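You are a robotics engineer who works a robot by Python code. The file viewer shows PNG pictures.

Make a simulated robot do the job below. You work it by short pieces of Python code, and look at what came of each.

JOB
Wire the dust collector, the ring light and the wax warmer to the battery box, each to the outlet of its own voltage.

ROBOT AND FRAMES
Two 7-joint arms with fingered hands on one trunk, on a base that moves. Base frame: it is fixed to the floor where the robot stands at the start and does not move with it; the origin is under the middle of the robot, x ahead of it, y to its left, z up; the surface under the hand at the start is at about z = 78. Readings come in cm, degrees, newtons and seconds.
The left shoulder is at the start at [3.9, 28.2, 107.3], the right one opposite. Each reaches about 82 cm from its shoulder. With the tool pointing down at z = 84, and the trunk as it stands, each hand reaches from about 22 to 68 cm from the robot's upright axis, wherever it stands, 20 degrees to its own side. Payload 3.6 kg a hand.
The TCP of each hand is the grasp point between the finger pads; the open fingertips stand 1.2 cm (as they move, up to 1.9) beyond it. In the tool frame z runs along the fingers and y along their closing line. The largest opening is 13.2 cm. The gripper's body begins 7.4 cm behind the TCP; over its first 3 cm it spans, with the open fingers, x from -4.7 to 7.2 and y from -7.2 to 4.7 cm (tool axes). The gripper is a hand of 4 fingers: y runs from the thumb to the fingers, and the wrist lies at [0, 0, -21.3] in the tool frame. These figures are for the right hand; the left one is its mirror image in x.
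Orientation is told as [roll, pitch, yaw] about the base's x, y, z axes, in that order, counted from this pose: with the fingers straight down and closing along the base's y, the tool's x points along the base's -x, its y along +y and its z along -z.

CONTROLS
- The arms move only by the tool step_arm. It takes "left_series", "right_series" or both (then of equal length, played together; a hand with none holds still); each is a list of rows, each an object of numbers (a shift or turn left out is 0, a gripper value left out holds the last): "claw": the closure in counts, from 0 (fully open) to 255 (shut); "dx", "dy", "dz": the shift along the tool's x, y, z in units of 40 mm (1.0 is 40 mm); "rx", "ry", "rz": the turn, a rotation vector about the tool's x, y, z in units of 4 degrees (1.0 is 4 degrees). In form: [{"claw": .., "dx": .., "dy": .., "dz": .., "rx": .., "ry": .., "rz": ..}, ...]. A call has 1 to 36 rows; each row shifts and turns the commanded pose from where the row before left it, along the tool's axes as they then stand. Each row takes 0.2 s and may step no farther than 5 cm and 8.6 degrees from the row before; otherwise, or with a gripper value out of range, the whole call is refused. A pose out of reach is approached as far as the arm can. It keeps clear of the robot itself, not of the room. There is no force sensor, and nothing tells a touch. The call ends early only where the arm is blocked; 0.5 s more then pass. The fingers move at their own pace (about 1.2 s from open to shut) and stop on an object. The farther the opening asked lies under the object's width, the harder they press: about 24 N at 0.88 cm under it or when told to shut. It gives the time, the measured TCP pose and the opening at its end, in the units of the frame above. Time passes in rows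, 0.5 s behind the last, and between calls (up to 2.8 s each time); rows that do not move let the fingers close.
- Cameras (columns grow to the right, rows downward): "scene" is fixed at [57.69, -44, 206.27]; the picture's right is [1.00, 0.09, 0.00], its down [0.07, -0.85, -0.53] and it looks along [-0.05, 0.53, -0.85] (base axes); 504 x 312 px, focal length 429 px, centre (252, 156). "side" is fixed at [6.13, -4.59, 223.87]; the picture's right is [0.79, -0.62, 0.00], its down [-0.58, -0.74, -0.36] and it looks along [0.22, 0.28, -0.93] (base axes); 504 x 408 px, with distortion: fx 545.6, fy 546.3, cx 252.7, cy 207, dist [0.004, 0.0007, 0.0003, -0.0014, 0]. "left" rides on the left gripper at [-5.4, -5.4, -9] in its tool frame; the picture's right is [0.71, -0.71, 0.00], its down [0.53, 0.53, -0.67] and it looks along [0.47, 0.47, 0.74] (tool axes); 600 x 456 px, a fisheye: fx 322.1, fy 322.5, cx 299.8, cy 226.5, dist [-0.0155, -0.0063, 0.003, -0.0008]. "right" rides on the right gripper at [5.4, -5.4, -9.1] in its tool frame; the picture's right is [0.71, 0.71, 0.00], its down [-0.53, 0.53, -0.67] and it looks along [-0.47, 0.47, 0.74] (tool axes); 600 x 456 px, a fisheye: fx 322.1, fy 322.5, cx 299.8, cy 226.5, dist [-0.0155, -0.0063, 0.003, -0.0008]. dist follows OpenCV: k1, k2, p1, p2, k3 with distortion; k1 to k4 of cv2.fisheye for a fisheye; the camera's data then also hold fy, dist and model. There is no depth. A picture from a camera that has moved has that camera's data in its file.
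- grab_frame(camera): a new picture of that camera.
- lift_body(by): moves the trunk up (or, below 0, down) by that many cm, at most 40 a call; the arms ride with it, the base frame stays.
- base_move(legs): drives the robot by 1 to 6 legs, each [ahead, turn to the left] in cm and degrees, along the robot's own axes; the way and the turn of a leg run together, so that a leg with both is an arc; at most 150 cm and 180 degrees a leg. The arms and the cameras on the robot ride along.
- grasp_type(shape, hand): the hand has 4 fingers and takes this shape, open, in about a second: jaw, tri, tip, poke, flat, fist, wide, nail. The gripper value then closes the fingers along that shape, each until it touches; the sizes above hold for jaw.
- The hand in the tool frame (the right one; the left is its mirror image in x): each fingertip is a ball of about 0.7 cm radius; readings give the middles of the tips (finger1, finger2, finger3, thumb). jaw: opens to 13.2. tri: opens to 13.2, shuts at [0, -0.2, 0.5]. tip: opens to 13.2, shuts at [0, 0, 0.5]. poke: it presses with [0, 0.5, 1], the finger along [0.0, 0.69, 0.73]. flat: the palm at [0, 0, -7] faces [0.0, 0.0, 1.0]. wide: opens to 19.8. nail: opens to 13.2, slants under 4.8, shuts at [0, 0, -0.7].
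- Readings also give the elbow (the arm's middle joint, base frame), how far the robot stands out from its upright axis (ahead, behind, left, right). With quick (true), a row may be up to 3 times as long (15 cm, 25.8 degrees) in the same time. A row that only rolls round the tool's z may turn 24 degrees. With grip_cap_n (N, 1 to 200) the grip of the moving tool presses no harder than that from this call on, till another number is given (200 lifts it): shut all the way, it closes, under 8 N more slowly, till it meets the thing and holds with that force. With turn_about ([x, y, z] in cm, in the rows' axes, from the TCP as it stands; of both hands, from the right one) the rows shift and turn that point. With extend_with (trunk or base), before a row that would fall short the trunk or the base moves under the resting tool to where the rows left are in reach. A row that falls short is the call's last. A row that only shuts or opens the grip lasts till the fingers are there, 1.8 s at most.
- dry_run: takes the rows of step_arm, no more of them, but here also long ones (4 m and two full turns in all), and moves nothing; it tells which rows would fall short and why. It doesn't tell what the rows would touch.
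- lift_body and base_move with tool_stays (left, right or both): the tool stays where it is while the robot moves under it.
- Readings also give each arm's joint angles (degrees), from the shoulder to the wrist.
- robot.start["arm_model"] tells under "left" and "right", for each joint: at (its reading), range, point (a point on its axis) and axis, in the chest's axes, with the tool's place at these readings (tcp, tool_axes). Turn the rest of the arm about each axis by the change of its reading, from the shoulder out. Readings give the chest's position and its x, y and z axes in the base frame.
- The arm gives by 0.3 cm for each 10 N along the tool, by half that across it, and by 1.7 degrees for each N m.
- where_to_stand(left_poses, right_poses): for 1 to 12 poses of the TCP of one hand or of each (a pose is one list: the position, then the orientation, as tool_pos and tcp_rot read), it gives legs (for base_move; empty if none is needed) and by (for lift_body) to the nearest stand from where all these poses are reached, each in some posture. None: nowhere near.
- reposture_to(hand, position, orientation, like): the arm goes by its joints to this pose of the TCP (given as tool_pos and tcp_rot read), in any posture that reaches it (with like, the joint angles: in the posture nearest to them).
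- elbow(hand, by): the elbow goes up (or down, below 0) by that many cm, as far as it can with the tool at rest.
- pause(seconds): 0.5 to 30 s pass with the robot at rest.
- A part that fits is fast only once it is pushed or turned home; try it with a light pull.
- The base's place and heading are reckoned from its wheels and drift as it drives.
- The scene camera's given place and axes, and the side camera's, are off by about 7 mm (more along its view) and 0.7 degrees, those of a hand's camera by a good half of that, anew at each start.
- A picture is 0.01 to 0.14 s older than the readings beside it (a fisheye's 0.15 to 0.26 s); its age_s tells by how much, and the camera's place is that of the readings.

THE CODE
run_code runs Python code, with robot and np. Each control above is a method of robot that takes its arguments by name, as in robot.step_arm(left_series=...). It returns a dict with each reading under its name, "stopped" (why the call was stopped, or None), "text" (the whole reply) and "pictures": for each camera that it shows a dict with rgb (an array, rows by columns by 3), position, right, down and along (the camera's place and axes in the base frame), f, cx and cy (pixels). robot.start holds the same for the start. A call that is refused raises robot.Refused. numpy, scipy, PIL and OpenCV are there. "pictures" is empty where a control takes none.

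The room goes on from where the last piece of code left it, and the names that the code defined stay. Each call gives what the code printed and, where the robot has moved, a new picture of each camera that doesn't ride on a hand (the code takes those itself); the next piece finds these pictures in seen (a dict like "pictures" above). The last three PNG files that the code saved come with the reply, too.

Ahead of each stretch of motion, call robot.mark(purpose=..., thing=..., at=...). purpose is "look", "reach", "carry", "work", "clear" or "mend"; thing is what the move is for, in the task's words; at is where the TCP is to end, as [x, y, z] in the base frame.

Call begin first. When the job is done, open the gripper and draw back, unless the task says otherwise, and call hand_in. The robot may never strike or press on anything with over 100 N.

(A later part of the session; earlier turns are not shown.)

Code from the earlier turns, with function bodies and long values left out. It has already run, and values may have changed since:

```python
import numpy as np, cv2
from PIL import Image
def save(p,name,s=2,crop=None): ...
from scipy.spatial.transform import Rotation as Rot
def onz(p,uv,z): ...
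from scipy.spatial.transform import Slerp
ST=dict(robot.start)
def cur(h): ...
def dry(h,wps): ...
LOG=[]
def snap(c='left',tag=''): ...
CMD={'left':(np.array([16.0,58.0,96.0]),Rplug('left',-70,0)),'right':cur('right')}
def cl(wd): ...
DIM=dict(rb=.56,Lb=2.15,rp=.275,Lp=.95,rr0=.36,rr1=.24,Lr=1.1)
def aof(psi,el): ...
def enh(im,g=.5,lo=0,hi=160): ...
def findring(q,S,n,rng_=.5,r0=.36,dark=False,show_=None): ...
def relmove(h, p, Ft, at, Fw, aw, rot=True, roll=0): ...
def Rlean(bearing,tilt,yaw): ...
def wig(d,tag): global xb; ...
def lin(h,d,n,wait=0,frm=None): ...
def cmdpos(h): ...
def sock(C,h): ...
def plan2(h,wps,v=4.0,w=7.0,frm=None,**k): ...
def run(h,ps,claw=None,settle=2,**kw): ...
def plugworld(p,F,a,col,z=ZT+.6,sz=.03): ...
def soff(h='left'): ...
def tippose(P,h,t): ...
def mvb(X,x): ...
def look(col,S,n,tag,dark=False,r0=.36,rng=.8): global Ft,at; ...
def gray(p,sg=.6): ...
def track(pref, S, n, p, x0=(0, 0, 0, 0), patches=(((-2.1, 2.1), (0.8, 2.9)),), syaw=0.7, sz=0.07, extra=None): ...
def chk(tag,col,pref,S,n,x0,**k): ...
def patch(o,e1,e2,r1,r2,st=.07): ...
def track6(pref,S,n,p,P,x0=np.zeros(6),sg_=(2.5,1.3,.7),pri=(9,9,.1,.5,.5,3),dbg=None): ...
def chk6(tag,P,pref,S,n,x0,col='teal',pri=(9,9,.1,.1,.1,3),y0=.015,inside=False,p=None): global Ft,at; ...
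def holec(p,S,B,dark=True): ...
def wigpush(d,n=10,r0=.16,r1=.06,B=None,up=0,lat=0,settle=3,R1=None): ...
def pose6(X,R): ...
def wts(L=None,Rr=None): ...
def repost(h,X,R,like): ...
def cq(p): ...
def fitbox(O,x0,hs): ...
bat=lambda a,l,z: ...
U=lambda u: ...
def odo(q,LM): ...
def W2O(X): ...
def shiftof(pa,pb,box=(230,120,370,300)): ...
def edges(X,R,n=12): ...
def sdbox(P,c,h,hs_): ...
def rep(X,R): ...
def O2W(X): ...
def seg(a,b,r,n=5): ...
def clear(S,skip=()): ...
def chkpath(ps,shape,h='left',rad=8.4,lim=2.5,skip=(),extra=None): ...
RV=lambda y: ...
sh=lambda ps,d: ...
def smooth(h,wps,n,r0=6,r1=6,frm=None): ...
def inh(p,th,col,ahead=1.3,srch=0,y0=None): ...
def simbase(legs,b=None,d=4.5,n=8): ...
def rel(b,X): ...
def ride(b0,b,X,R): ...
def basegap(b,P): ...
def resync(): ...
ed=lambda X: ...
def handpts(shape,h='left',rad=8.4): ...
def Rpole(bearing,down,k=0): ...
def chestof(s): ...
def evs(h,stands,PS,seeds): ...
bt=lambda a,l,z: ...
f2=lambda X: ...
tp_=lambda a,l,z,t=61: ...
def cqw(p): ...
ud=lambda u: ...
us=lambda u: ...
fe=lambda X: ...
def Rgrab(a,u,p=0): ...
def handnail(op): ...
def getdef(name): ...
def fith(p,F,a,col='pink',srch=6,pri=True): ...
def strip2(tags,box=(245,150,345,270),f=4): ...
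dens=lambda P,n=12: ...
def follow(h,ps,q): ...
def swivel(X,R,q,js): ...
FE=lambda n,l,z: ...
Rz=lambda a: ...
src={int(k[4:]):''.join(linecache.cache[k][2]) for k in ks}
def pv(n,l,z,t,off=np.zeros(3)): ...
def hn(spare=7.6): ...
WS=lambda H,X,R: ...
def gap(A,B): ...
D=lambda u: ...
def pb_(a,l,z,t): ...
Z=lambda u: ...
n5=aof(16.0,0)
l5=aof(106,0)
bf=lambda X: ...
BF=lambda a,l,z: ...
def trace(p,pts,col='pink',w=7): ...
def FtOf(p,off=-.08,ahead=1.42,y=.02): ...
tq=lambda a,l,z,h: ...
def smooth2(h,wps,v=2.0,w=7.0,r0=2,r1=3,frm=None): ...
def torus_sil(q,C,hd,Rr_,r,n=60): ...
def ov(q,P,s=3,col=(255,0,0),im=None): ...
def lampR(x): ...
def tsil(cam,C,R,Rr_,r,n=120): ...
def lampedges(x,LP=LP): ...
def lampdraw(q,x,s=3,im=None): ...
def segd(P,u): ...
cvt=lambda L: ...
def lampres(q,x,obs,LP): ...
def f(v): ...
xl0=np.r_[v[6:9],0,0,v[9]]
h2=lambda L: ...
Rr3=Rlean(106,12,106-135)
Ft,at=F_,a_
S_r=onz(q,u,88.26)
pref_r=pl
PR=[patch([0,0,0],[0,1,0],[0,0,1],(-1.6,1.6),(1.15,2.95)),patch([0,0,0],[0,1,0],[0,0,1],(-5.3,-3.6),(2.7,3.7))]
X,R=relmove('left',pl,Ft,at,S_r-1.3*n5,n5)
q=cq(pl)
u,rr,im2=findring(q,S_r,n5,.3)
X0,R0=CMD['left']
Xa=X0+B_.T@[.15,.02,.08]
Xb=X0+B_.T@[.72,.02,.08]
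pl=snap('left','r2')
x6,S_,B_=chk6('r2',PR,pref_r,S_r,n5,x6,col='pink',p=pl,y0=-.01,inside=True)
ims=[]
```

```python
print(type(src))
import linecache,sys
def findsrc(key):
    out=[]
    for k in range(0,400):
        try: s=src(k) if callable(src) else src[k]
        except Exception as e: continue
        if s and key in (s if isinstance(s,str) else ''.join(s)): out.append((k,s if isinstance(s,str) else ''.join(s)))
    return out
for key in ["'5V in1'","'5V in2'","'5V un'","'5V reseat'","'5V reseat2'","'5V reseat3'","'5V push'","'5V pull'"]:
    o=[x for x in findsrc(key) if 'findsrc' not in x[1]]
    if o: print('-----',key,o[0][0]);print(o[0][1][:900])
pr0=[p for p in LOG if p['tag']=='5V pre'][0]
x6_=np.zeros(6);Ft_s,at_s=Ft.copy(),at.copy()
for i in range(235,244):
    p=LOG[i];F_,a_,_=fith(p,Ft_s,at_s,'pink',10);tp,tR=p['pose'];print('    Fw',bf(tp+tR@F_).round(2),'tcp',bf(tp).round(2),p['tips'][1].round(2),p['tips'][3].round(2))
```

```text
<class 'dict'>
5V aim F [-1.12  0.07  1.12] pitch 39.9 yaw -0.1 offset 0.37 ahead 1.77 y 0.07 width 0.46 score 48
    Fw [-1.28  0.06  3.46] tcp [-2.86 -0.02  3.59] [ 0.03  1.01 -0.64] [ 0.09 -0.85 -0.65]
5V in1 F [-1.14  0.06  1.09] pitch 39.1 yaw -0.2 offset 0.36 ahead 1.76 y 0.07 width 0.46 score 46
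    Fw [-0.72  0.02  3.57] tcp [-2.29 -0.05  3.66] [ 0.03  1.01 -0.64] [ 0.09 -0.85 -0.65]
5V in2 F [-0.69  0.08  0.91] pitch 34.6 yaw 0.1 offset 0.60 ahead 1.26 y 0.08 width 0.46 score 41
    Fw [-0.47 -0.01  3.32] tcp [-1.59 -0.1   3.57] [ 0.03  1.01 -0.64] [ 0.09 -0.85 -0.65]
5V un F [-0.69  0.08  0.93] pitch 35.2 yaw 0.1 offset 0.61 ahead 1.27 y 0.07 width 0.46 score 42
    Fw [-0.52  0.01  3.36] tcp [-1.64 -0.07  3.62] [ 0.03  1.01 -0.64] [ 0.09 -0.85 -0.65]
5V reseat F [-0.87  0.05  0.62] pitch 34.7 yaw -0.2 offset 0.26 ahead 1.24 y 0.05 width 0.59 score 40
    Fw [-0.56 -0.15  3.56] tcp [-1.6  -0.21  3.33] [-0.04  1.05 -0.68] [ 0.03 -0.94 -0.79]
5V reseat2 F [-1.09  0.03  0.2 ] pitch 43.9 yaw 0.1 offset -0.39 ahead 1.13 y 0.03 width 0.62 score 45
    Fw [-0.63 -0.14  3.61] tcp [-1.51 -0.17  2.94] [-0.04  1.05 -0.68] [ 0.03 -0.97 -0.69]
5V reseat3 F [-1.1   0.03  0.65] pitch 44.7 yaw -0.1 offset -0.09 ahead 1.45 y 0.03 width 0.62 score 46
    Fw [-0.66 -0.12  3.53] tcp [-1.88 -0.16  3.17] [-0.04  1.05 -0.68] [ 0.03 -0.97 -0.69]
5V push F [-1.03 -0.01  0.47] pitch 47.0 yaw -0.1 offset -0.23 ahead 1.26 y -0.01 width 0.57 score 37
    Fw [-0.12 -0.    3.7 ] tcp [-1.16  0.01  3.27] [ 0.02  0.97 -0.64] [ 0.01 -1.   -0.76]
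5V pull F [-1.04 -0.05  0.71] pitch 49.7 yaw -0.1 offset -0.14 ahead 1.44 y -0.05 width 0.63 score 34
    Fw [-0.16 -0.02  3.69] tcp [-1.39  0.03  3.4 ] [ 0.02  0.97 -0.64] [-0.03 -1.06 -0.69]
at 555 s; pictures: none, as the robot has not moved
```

```python
print(list(src.keys())[:5],len(src))
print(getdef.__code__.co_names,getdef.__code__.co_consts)
import linecache
ks=[k for k in linecache.cache if k.startswith('code')];print(len(ks),ks[-3:])
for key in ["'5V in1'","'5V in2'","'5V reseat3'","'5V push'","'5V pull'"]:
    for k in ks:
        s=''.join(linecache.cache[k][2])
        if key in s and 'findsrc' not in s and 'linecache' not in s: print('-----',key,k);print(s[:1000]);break
```

```text
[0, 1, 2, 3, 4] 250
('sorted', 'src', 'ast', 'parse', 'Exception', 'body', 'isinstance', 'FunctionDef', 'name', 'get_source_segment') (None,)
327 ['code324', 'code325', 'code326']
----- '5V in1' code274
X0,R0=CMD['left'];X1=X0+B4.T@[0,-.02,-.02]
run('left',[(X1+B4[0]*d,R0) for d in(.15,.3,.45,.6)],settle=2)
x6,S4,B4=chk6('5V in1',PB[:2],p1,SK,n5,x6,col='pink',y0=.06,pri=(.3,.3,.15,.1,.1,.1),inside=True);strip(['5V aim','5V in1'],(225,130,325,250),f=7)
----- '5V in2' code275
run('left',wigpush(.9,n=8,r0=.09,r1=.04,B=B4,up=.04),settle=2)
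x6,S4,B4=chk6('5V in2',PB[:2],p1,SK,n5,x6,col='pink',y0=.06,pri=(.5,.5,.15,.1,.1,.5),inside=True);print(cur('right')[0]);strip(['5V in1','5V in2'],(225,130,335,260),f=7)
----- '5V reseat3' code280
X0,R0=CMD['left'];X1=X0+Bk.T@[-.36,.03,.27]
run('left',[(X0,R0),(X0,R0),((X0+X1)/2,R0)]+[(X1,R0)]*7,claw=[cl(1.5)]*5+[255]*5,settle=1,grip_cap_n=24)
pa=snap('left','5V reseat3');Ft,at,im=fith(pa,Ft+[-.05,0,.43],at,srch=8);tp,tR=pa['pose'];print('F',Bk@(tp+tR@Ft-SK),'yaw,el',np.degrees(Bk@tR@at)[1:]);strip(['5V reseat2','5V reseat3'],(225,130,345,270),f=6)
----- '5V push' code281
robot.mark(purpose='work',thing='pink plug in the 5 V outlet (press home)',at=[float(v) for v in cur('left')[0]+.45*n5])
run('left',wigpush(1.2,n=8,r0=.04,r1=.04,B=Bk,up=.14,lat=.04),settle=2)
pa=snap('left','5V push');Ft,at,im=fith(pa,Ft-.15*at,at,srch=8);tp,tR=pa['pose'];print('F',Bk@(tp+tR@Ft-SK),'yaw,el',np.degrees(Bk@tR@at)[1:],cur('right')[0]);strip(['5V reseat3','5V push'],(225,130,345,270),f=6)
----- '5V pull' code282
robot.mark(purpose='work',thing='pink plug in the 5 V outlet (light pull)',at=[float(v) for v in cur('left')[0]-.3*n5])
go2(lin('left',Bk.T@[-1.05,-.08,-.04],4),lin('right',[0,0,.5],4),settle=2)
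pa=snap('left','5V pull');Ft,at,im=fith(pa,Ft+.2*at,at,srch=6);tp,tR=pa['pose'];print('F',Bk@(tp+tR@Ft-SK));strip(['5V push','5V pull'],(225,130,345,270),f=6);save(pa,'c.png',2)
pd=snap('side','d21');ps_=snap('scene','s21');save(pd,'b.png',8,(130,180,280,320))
at 555 s; pictures: none, as the robot has not moved
```

```python
run('left',wigpush(.55,n=7,r0=.07,r1=.04,B=B_,up=.03),settle=2)
pl=snap('left','r3');x6,S_,B_=chk6('r3',PR,pref_r,S_r,n5,x6,col='pink',p=pl,y0=-.01,inside=True)
F_,a_,im=fith(pl,Ft,at,'pink',6);print(ST['right_tool_pos'])
save(enh(pl['rgb'],.55,0,220),'a.png',6,(210,120,370,300))
```

```text
stopped: None | t 556.6 left [19.78, 33.1, 87.63] [0.2, -56.0, 16.0] w 0.89 q [-9.6, 30.5, -41.3, 125.4, -20.1, -52.0, 134.7] elbow [-24.88, 36.26, 99.37] chest [-3.14, 0.04, 126.69]
["left joints allow a turn about the tool's z of: [360.0, -90.0]"]
  lag [-0.49 -0.29 -0.2 ] [-0.04  0.12  0.23] tips [[-7.5, -0.01, 0.4], [0.02, 0.99, -0.76], [7.48, -0.03, 0.37], [-0.07, -1.0, -0.82]]
r3 box [ 0.02 -0.04 -0.03  0.76] [0.26 0.11] | F [-0.66 -0.05  0.11] axis at face [-0.05  0.13] yaw,el [-0.65  1.9 ] | tcp [-1.47 -0.03 -0.57] cmd [-0.91  0.1  -0.39] | Ft [-1.01 -0.01  0.28] pitch 54.1
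r3 F [-1.01  0.    0.29] pitch 54.2 yaw 0.1 offset -0.47 ahead 1.07 y -0.00 width 0.59 score 47
[29.17, 35.79, 105.33]
at 557 s; pictures: scene, side, a.png
```

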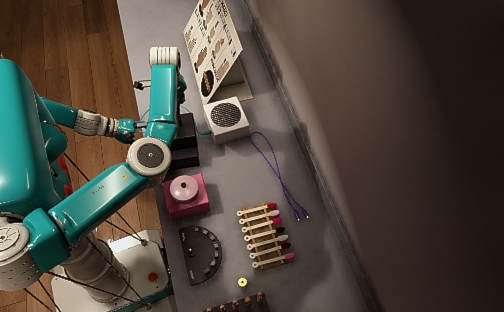

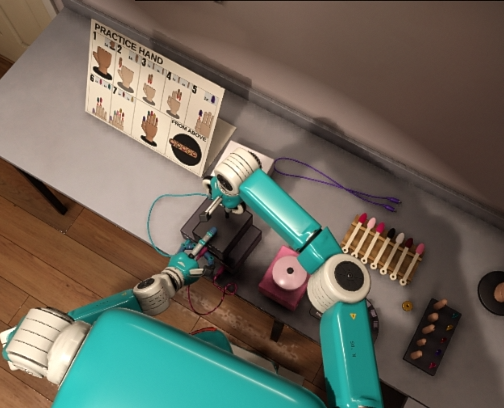

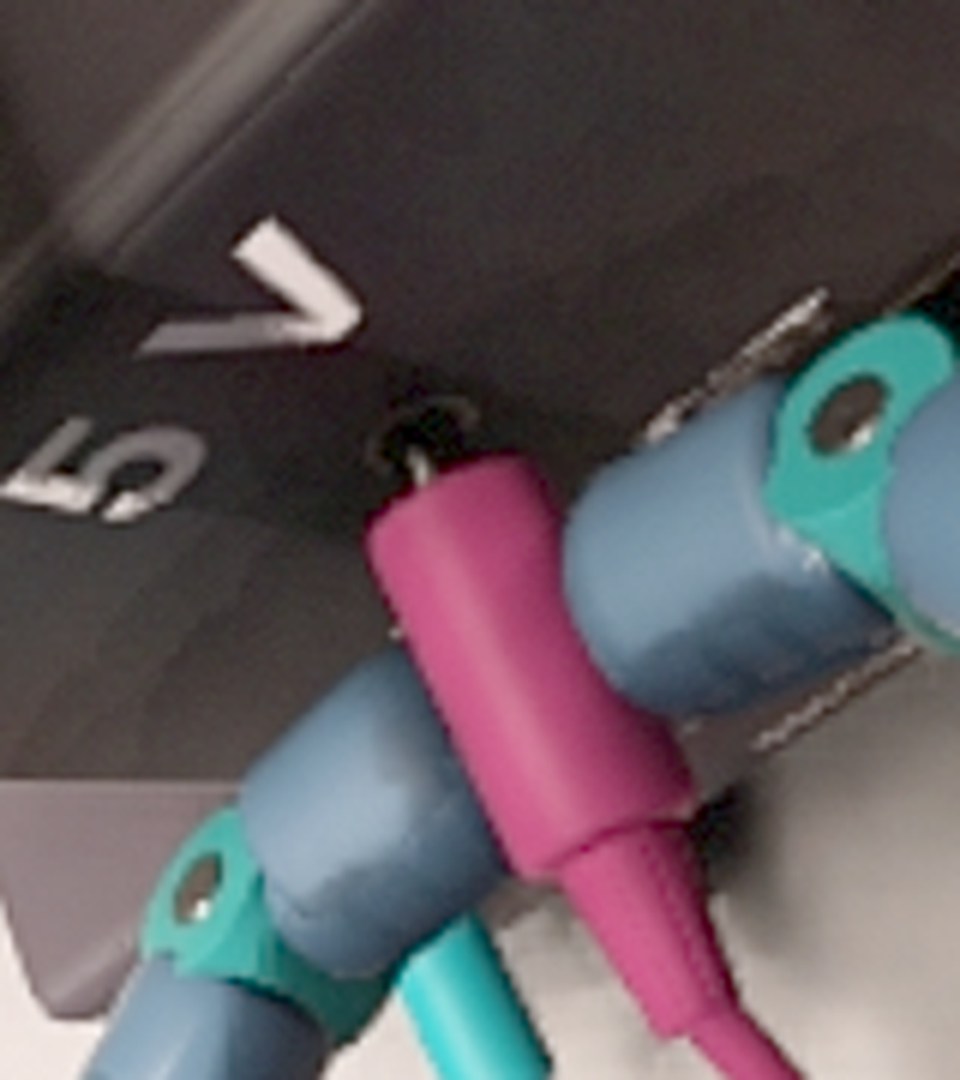

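```python
X0,R0=CMD['left'];Xu=X0+B_.T@[-.42,-.02,-.15];X1=Xu+B_.T@[-.38,.03,.36]
robot.mark(purpose='mend',thing='pink plug in the ring light (seat the pinch anew)',at=[float(v) for v in X1])
run('left',[((X0+Xu)/2,R0),(Xu,R0),(Xu,R0),(Xu,R0),(Xu,R0),(Xu,R0),((Xu+X1)/2,R0)]+[(X1,R0)]*7,claw=[255]*3+[cl(1.5)]*6+[255]*5,settle=1,grip_cap_n=24)
pl=snap('left','r4');Ft,at,im=fith(pl,Ft+[-.0,0,.5],at,srch=8)
x6,S_,B_=chk6('r4',PR,pref_r,S_r,n5,x6,col='pink',p=pl,y0=-.01,inside=True)
save(enh(pl['rgb'],.55,0,220),'a.png',6,(210,120,370,300))
```

```text
stopped: None | t 560.6 left [19.51, 33.1, 87.91] [0.1, -56.2, 16.0] w 0.62 q [-10.3, 30.7, -41.2, 126.2, -20.5, -52.0, 134.6] elbow [-25.05, 36.24, 99.2] chest [-3.1, 0.08, 126.56]
["left joints allow a turn about the tool's z of: [360.0, -100.0]"]
  lag [ 0.01 -0.07 -0.13] [-0.04 -0.08  0.15] tips [[-8.11, 0.02, 0.2], [-0.03, 0.94, -0.76], [7.81, 0.03, 0.3], [0.07, -0.91, -0.64]]
r4 F [-0.9   0.02  0.7 ] pitch 54.5 yaw 0.0 offset -0.15 ahead 1.34 y 0.02 width 0.45 score 44
r4 box [ 0.01  0.03 -0.    0.7 ] [0.26 0.13] | F [-0.69 -0.04  0.13] axis at face [-0.05  0.15] yaw,el [-0.58  1.45] | tcp [-1.74 -0.02 -0.26] cmd [-1.71  0.04 -0.21] | Ft [-0.91 -0.01  0.66] pitch 54.8
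at 561 s; pictures: scene, side, a.png
```

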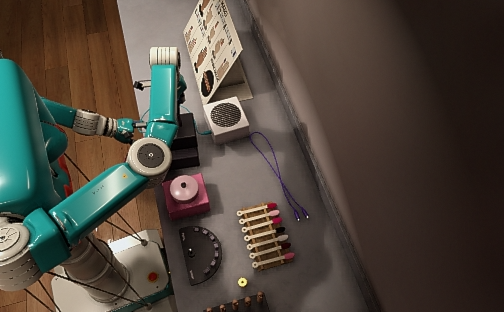

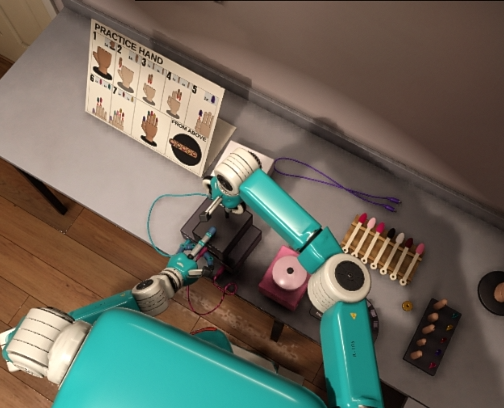

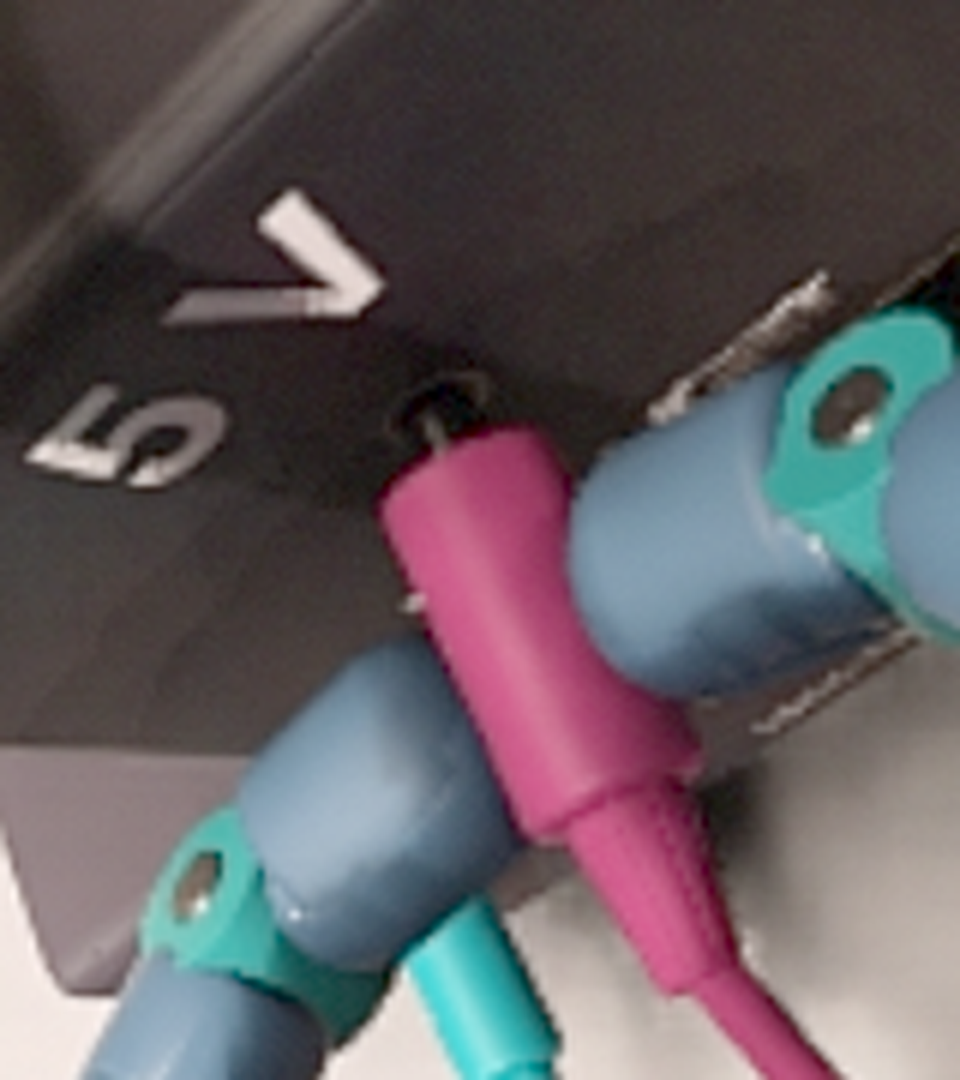

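```python
robot.mark(purpose='work',thing='pink plug in the ring light (press home)',at=[float(v) for v in cur('left')[0]+.55*n5])
run('left',wigpush(1.3,n=9,r0=.04,r1=.04,B=B_,up=.16,lat=.04),settle=2)
pl=snap('left','r5');Ft,at,im=fith(pl,Ft-.15*at,at,srch=8)
x6,S_,B_=chk6('r5',PR,pref_r,S_r,n5,x6,col='pink',p=pl,y0=-.01,inside=True);print(ST['right_tool_pos'])
save(enh(pl['rgb'],.55,0,220),'a.png',6,(210,120,370,300))
```

```text
stopped: None | t 562.9 left [20.24, 33.27, 88.06] [-0.1, -55.9, 16.1] w 0.71 q [-9.0, 30.1, -41.0, 125.6, -19.1, -52.8, 133.9] elbow [-24.38, 36.52, 99.18] chest [-3.14, -0.1, 126.85]
["left joints allow a turn about the tool's z of: [360.0, -90.0]"]
  lag [-0.49 -0.31 -0.14] [-0.23  0.17  0.08] tips [[-8.11, 0.02, 0.2], [-0.03, 0.94, -0.76], [7.58, -0.02, 0.43], [-0.05, -1.06, -0.71]]
r5 F [-0.92 -0.05  0.5 ] pitch 56.2 yaw 0.1 offset -0.32 ahead 1.18 y -0.06 width 0.60 score 38
r5 box [ 0.05 -0.04  0.12  0.85] [0.27 0.16] | F [-0.14 -0.07  0.2 ] axis at face [-0.08  0.2 ] yaw,el [-0.81  0.7 ] | tcp [-1.11 -0.05 -0.24] cmd [-0.45  0.15 -0.18] | Ft [-0.91 -0.01  0.56] pitch 55.2
[29.15, 35.78, 105.33]
at 563 s; pictures: scene, side, a.png
```

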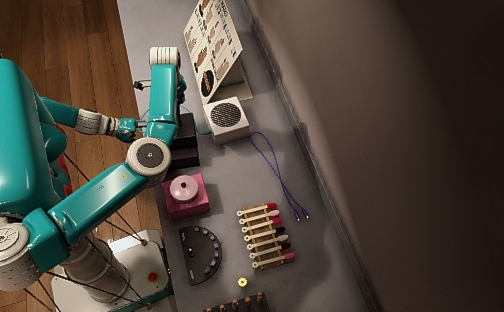

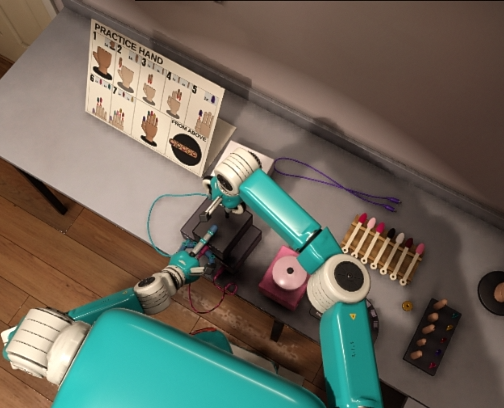

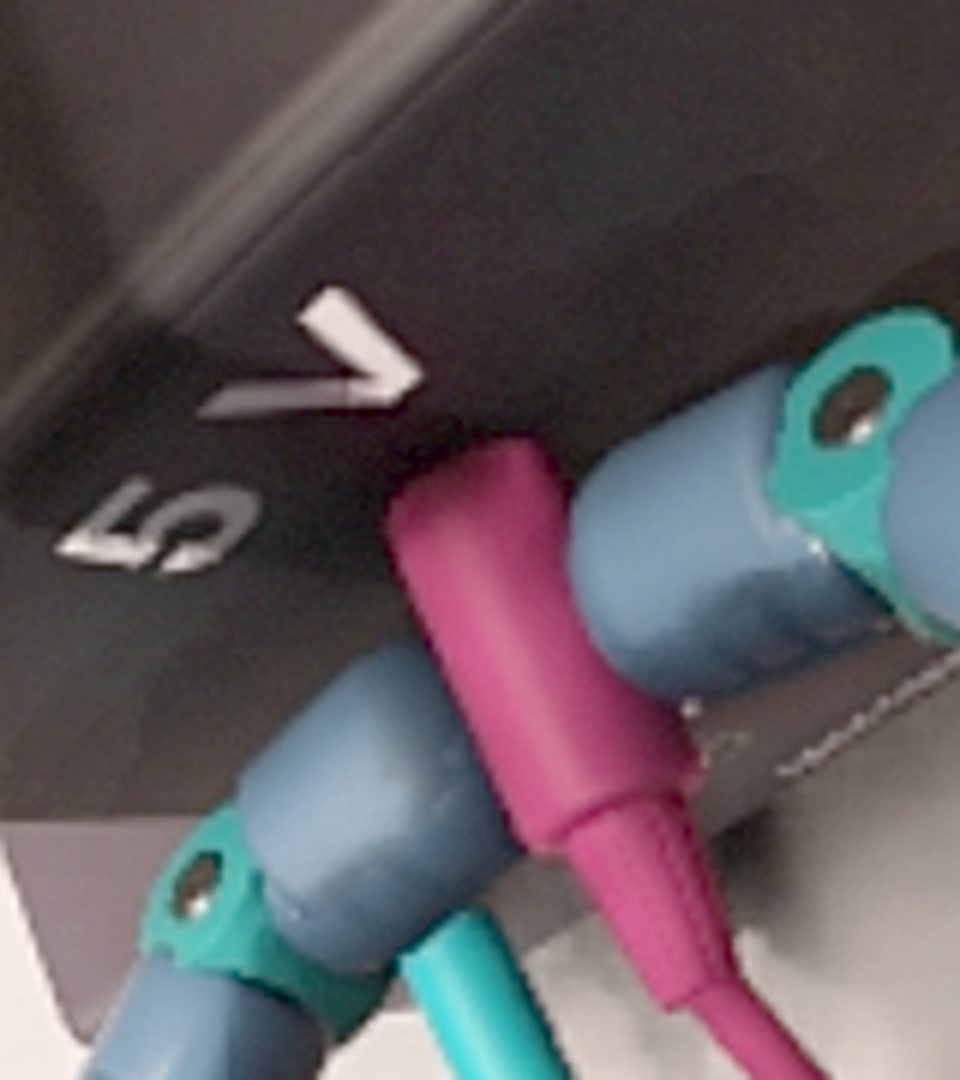

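```python
robot.mark(purpose='work',thing='pink plug in the ring light (light pull)',at=[float(v) for v in cur('left')[0]-.3*n5])
run('left',lin('left',B_.T@[-1.0,-.12,-.06],4),settle=2)
pl=snap('left','r6');Ft,at,im=fith(pl,Ft+.2*at,at,srch=6)
x6,S_,B_=chk6('r6',PR,pref_r,S_r,n5,x6,col='pink',p=pl,y0=-.01,inside=True);print(ST['right_tool_pos'])
save(enh(pl['rgb'],.55,0,220),'a.png',6,(210,120,370,300));save(enh(pl['rgb'],.7,0,255),'b.png',2)
psd=snap('side');save(psd,'c.png',6,(130,190,300,350))
```

```text
stopped: None | t 564.2 left [19.95, 33.19, 88.16] [0.1, -56.3, 15.9] w 0.53 q [-9.8, 30.1, -40.8, 125.9, -19.9, -52.2, 133.9] elbow [-24.89, 36.32, 98.91] chest [-2.95, 0.06, 126.75]
["left joints allow a turn about the tool's z of: [360.0, -90.0]"]
  lag [0.14 0.01 0.02] [-0.01 -0.18  0.05] tips [[-8.11, 0.02, 0.2], [-0.03, 0.94, -0.76], [7.58, -0.02, 0.43], [-0.02, -1.01, -0.63]]
r6 F [-0.88 -0.03  0.74] pitch 58.7 yaw 0.1 offset -0.22 ahead 1.34 y -0.03 width 0.55 score 38
r6 box [0.01 0.   0.02 0.82] [0.32 0.15] | F [-0.12 -0.04  0.13] axis at face [-0.04  0.13] yaw,el [-0.76 -2.17] | tcp [-1.24 -0.01 -0.16] cmd [-1.41 -0.01 -0.14] | Ft [-0.87 -0.01  0.77] pitch 58.4
[29.19, 35.82, 105.33]
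at 564 s; pictures: scene, side, a.png, b.png, c.png
```

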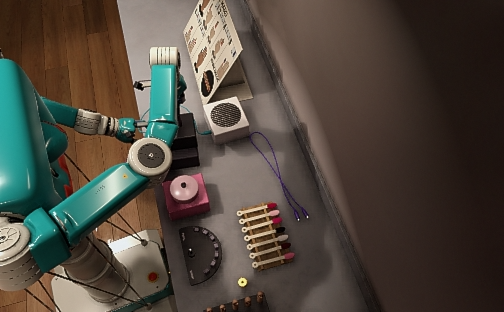

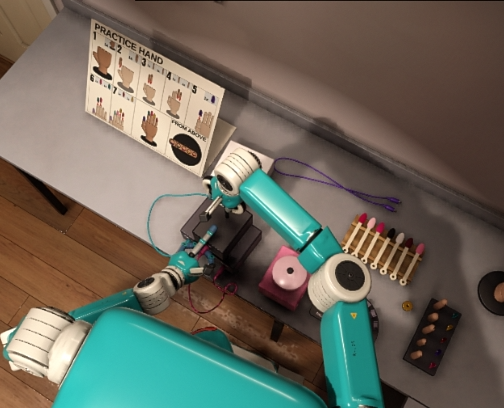

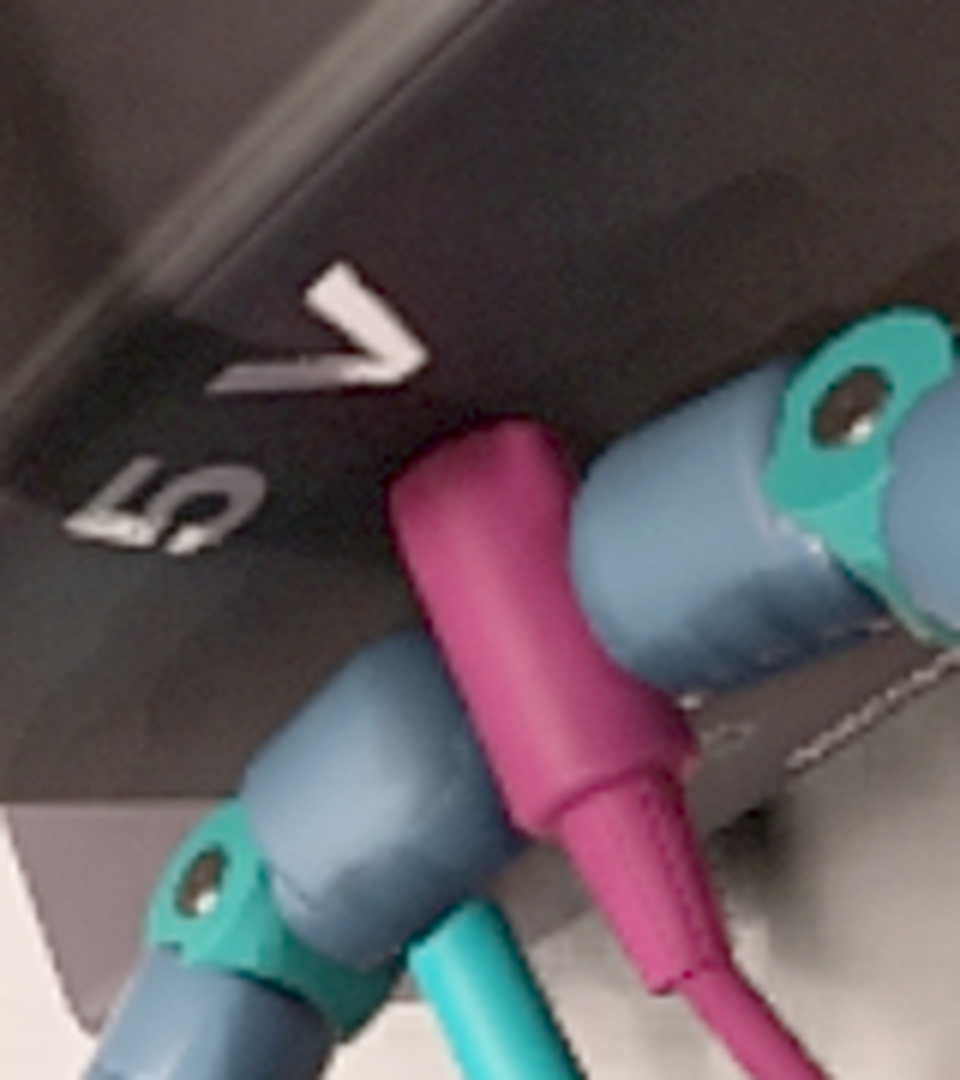

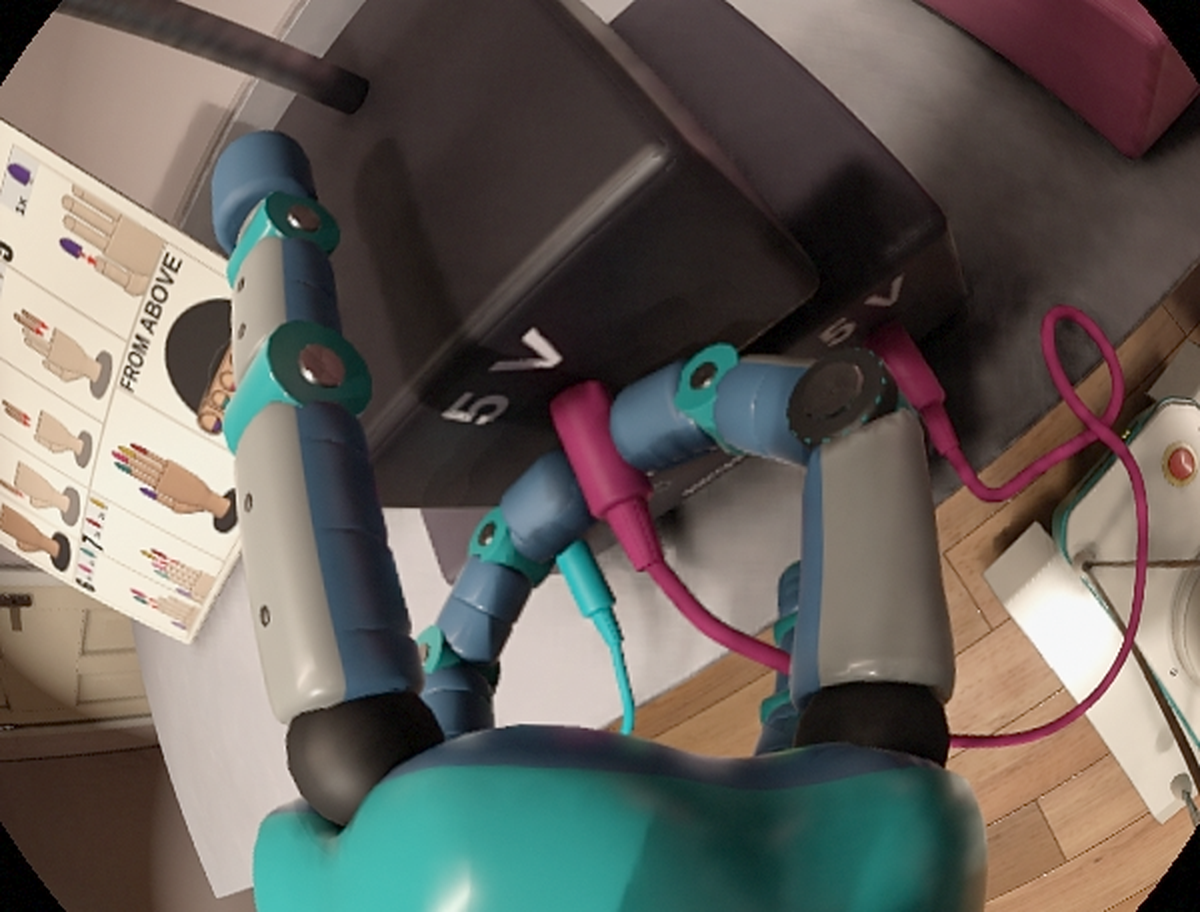

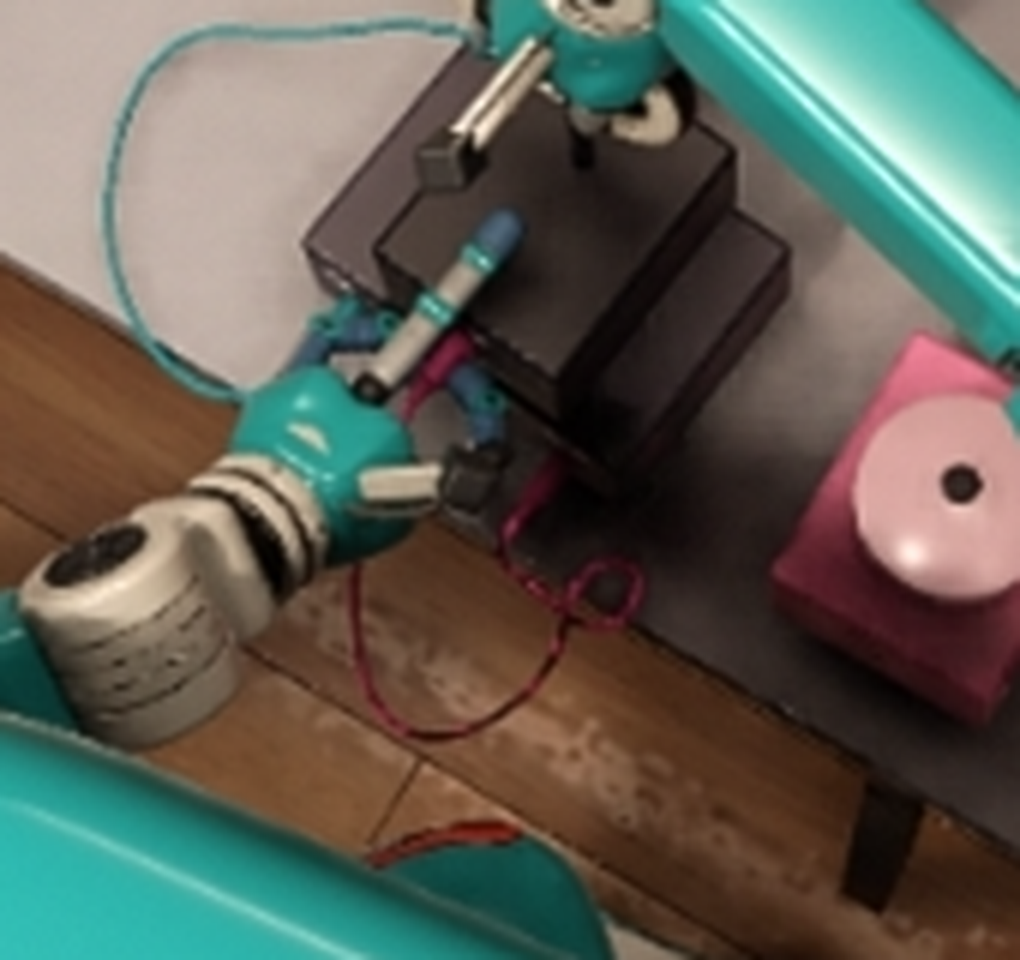

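```python
X0,R0=CMD['left'];Xe=X0-7.0*R0[:,2]+3.5*l5+[0,0,1.5]
ps=[(X0+.15*n5,R0)]*3+smooth('left',[(X0-3.5*R0[:,2]+.5*l5,R0),(Xe,R0)],10,3,3,frm=(X0+.15*n5,R0))
print(dry('left',ps))
Rh=Rot.from_euler('z',-8.2,degrees=True).as_matrix()@Rr3
def TC(a,l,z): X=BF(a,l,0);X[2]=z;return X
Xh=xl0[:3]-.22*aof(7.6,0)-1.9*Rh[:,2];print(bf(Xh))
print(dry('right',[(TC(7.5,5.2,113),Rr3),(TC(11,-3,113.3),Rr3),(TC(20,-4.5,113),Rh),(TC(24.5,-7.5,109),Rh),(Xh,Rh),(Xh-8*Rh[:,2],Rh)]))
robot.mark(purpose='clear',thing='pink plug in the ring light',at=[float(v) for v in Xe])
r=run('left',ps,claw=[cl(3.2)]*len(ps),settle=2)
pl=snap('left','r7');save(enh(pl['rgb'],.7,0,255),'b.png',2)
psd=snap('side');save(psd,'c.png',6,(130,190,300,350))
```

```text
every row is in reach
left fingertips at the last pose, as now bent (base frame): [[17.6, 36.3, 100.1], [12.3, 35.8, 93.9], [9.3, 33.9, 87.0], [12.9, 33.9, 93.9]]
[26.45 -8.91 24.2 ]
every row is in reach
right fingertips at the last pose, as now bent (base frame): [[49.9, 25.8, 108.4], [50.6, 25.9, 108.5], [50.7, 25.2, 108.3], [50.0, 25.1, 108.3]]
stopped: None | t 567.3 left [13.1, 34.87, 93.56] [0.0, -56.3, 15.9] w 3.23 q [-19.4, 41.6, -35.7, 142.6, -16.1, -54.8, 134.0] elbow [-31.17, 38.64, 103.25] chest [-2.96, 0.14, 126.74]
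["left joints allow a turn about the tool's z of: [360.0, -100.0]"]
  lag [-0.16 -0.07  0.02] [-0.06 -0.19 -0.03] tips [[-9.52, 0.04, -0.87], [-0.01, 2.26, -0.66], [9.52, 0.02, -0.81], [0.01, -2.3, -0.56]]
at 567 s; pictures: scene, side, b.png, c.png
```

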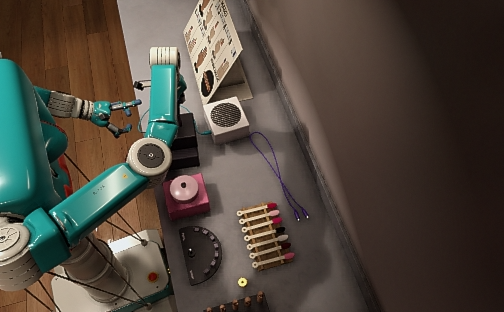

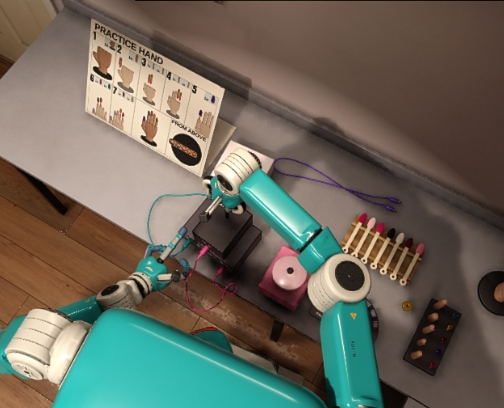

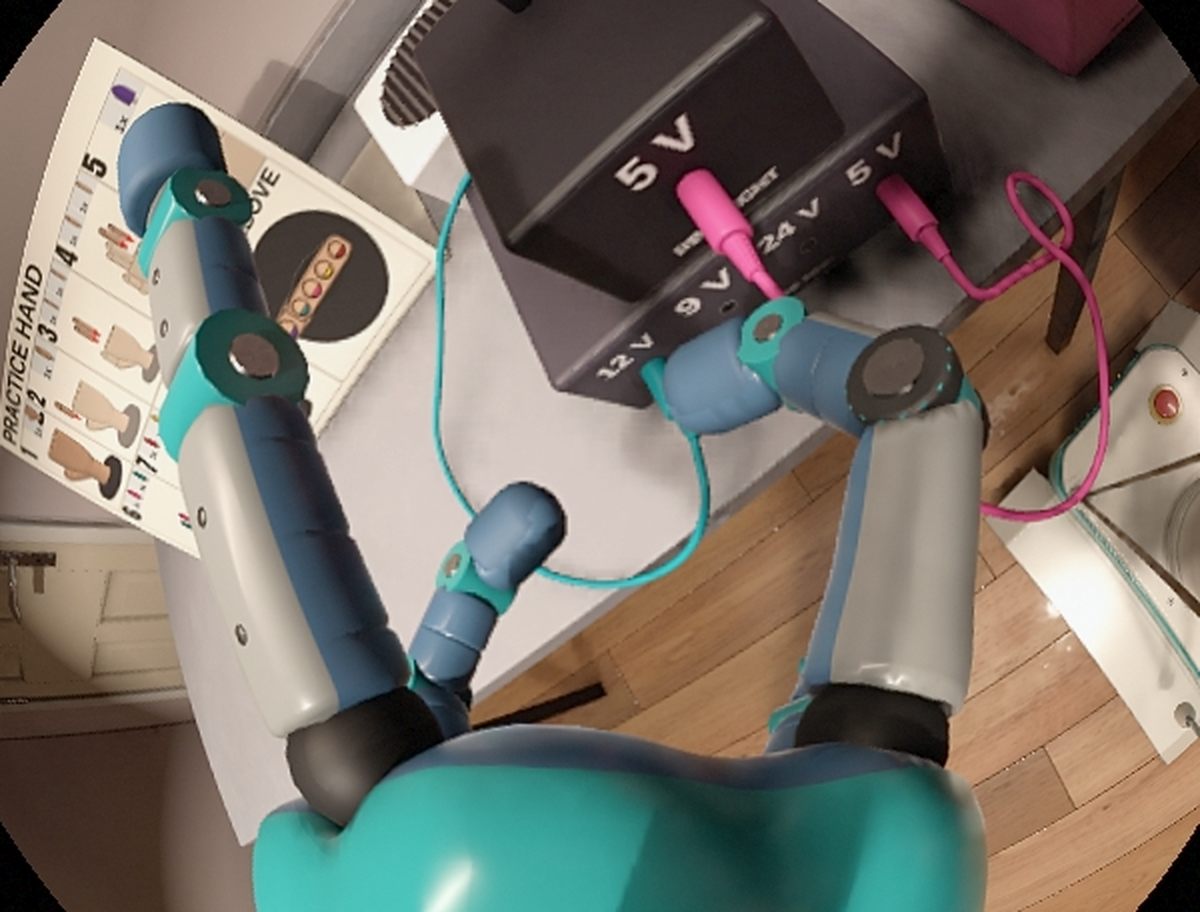

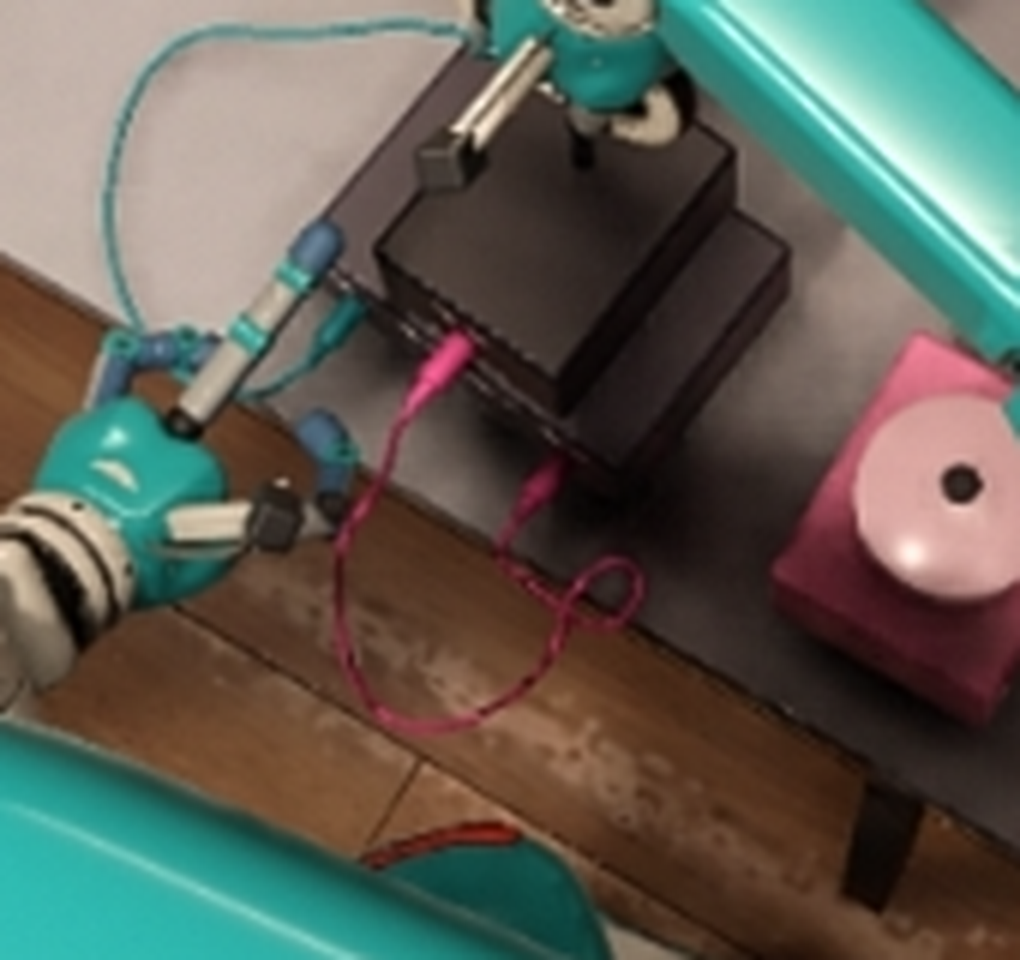

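```python
p0,R0=CMD['right'];print(bf(p0))
Ra=Slerp([0,1],Rot.from_matrix([Rr3,Rh]));rr=lambda f:Ra(f).as_matrix()
ps=smooth('right',[(TC(8.4,4.7,109),Rr3),(TC(7.6,4.7,112.2),Rr3),(TC(8.6,2.0,113.6),rr(.1)),(TC(12.5,-2.6,113.7),rr(.35)),(TC(17,-4.0,113.6),rr(.6))],30,5,6)
print([bf(p[0]).round(1).tolist() for p in ps[::3]])
robot.mark(purpose='carry',thing='ring light',at=[float(v) for v in Xh])
r=run('right',ps,settle=3)
pl=snap('left','r8');pr6=snap('right','ringback');save(enh(pr6['rgb'],.7,0,255),'a.png',1.6);save(enh(pl['rgb'],.7,0,255),'b.png',1.6)
psd=snap('side');save(psd,'c.png',6,(150,170,330,330))
```

```text
[ 8.4   5.21 26.55]
[[8.4, 5.2, 26.6], [8.6, 4.9, 27.9], [8.5, 4.7, 30.5], [7.8, 4.9, 33.3], [7.8, 3.7, 35.2], [9.1, 1.1, 35.9], [10.7, -1.1, 36.0], [12.7, -2.7, 35.9], [15.1, -3.6, 35.8], [16.7, -3.9, 35.8]]
stopped: None | t 574.4 right [39.79, 29.24, 113.42] [8.1, 8.6, -33.3] w 0.01 q [86.8, 12.2, -51.7, 61.8, 77.4, -94.7, 36.0] elbow [38.62, -2.69, 127.38] chest [-2.84, 0.21, 126.75]
["right joints allow a turn about the tool's z of: [140.0, -210.0]"]
  lag [-0.01 -0.07 -0.18] [-0.29  0.36  0.05] tips [[0.53, -0.05, 0.49], [0.01, 0.58, 0.5], [-0.53, -0.02, 0.5], [0.07, -0.53, 0.57]]
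at 575 s; pictures: scene, side, a.png, b.png, c.png
```

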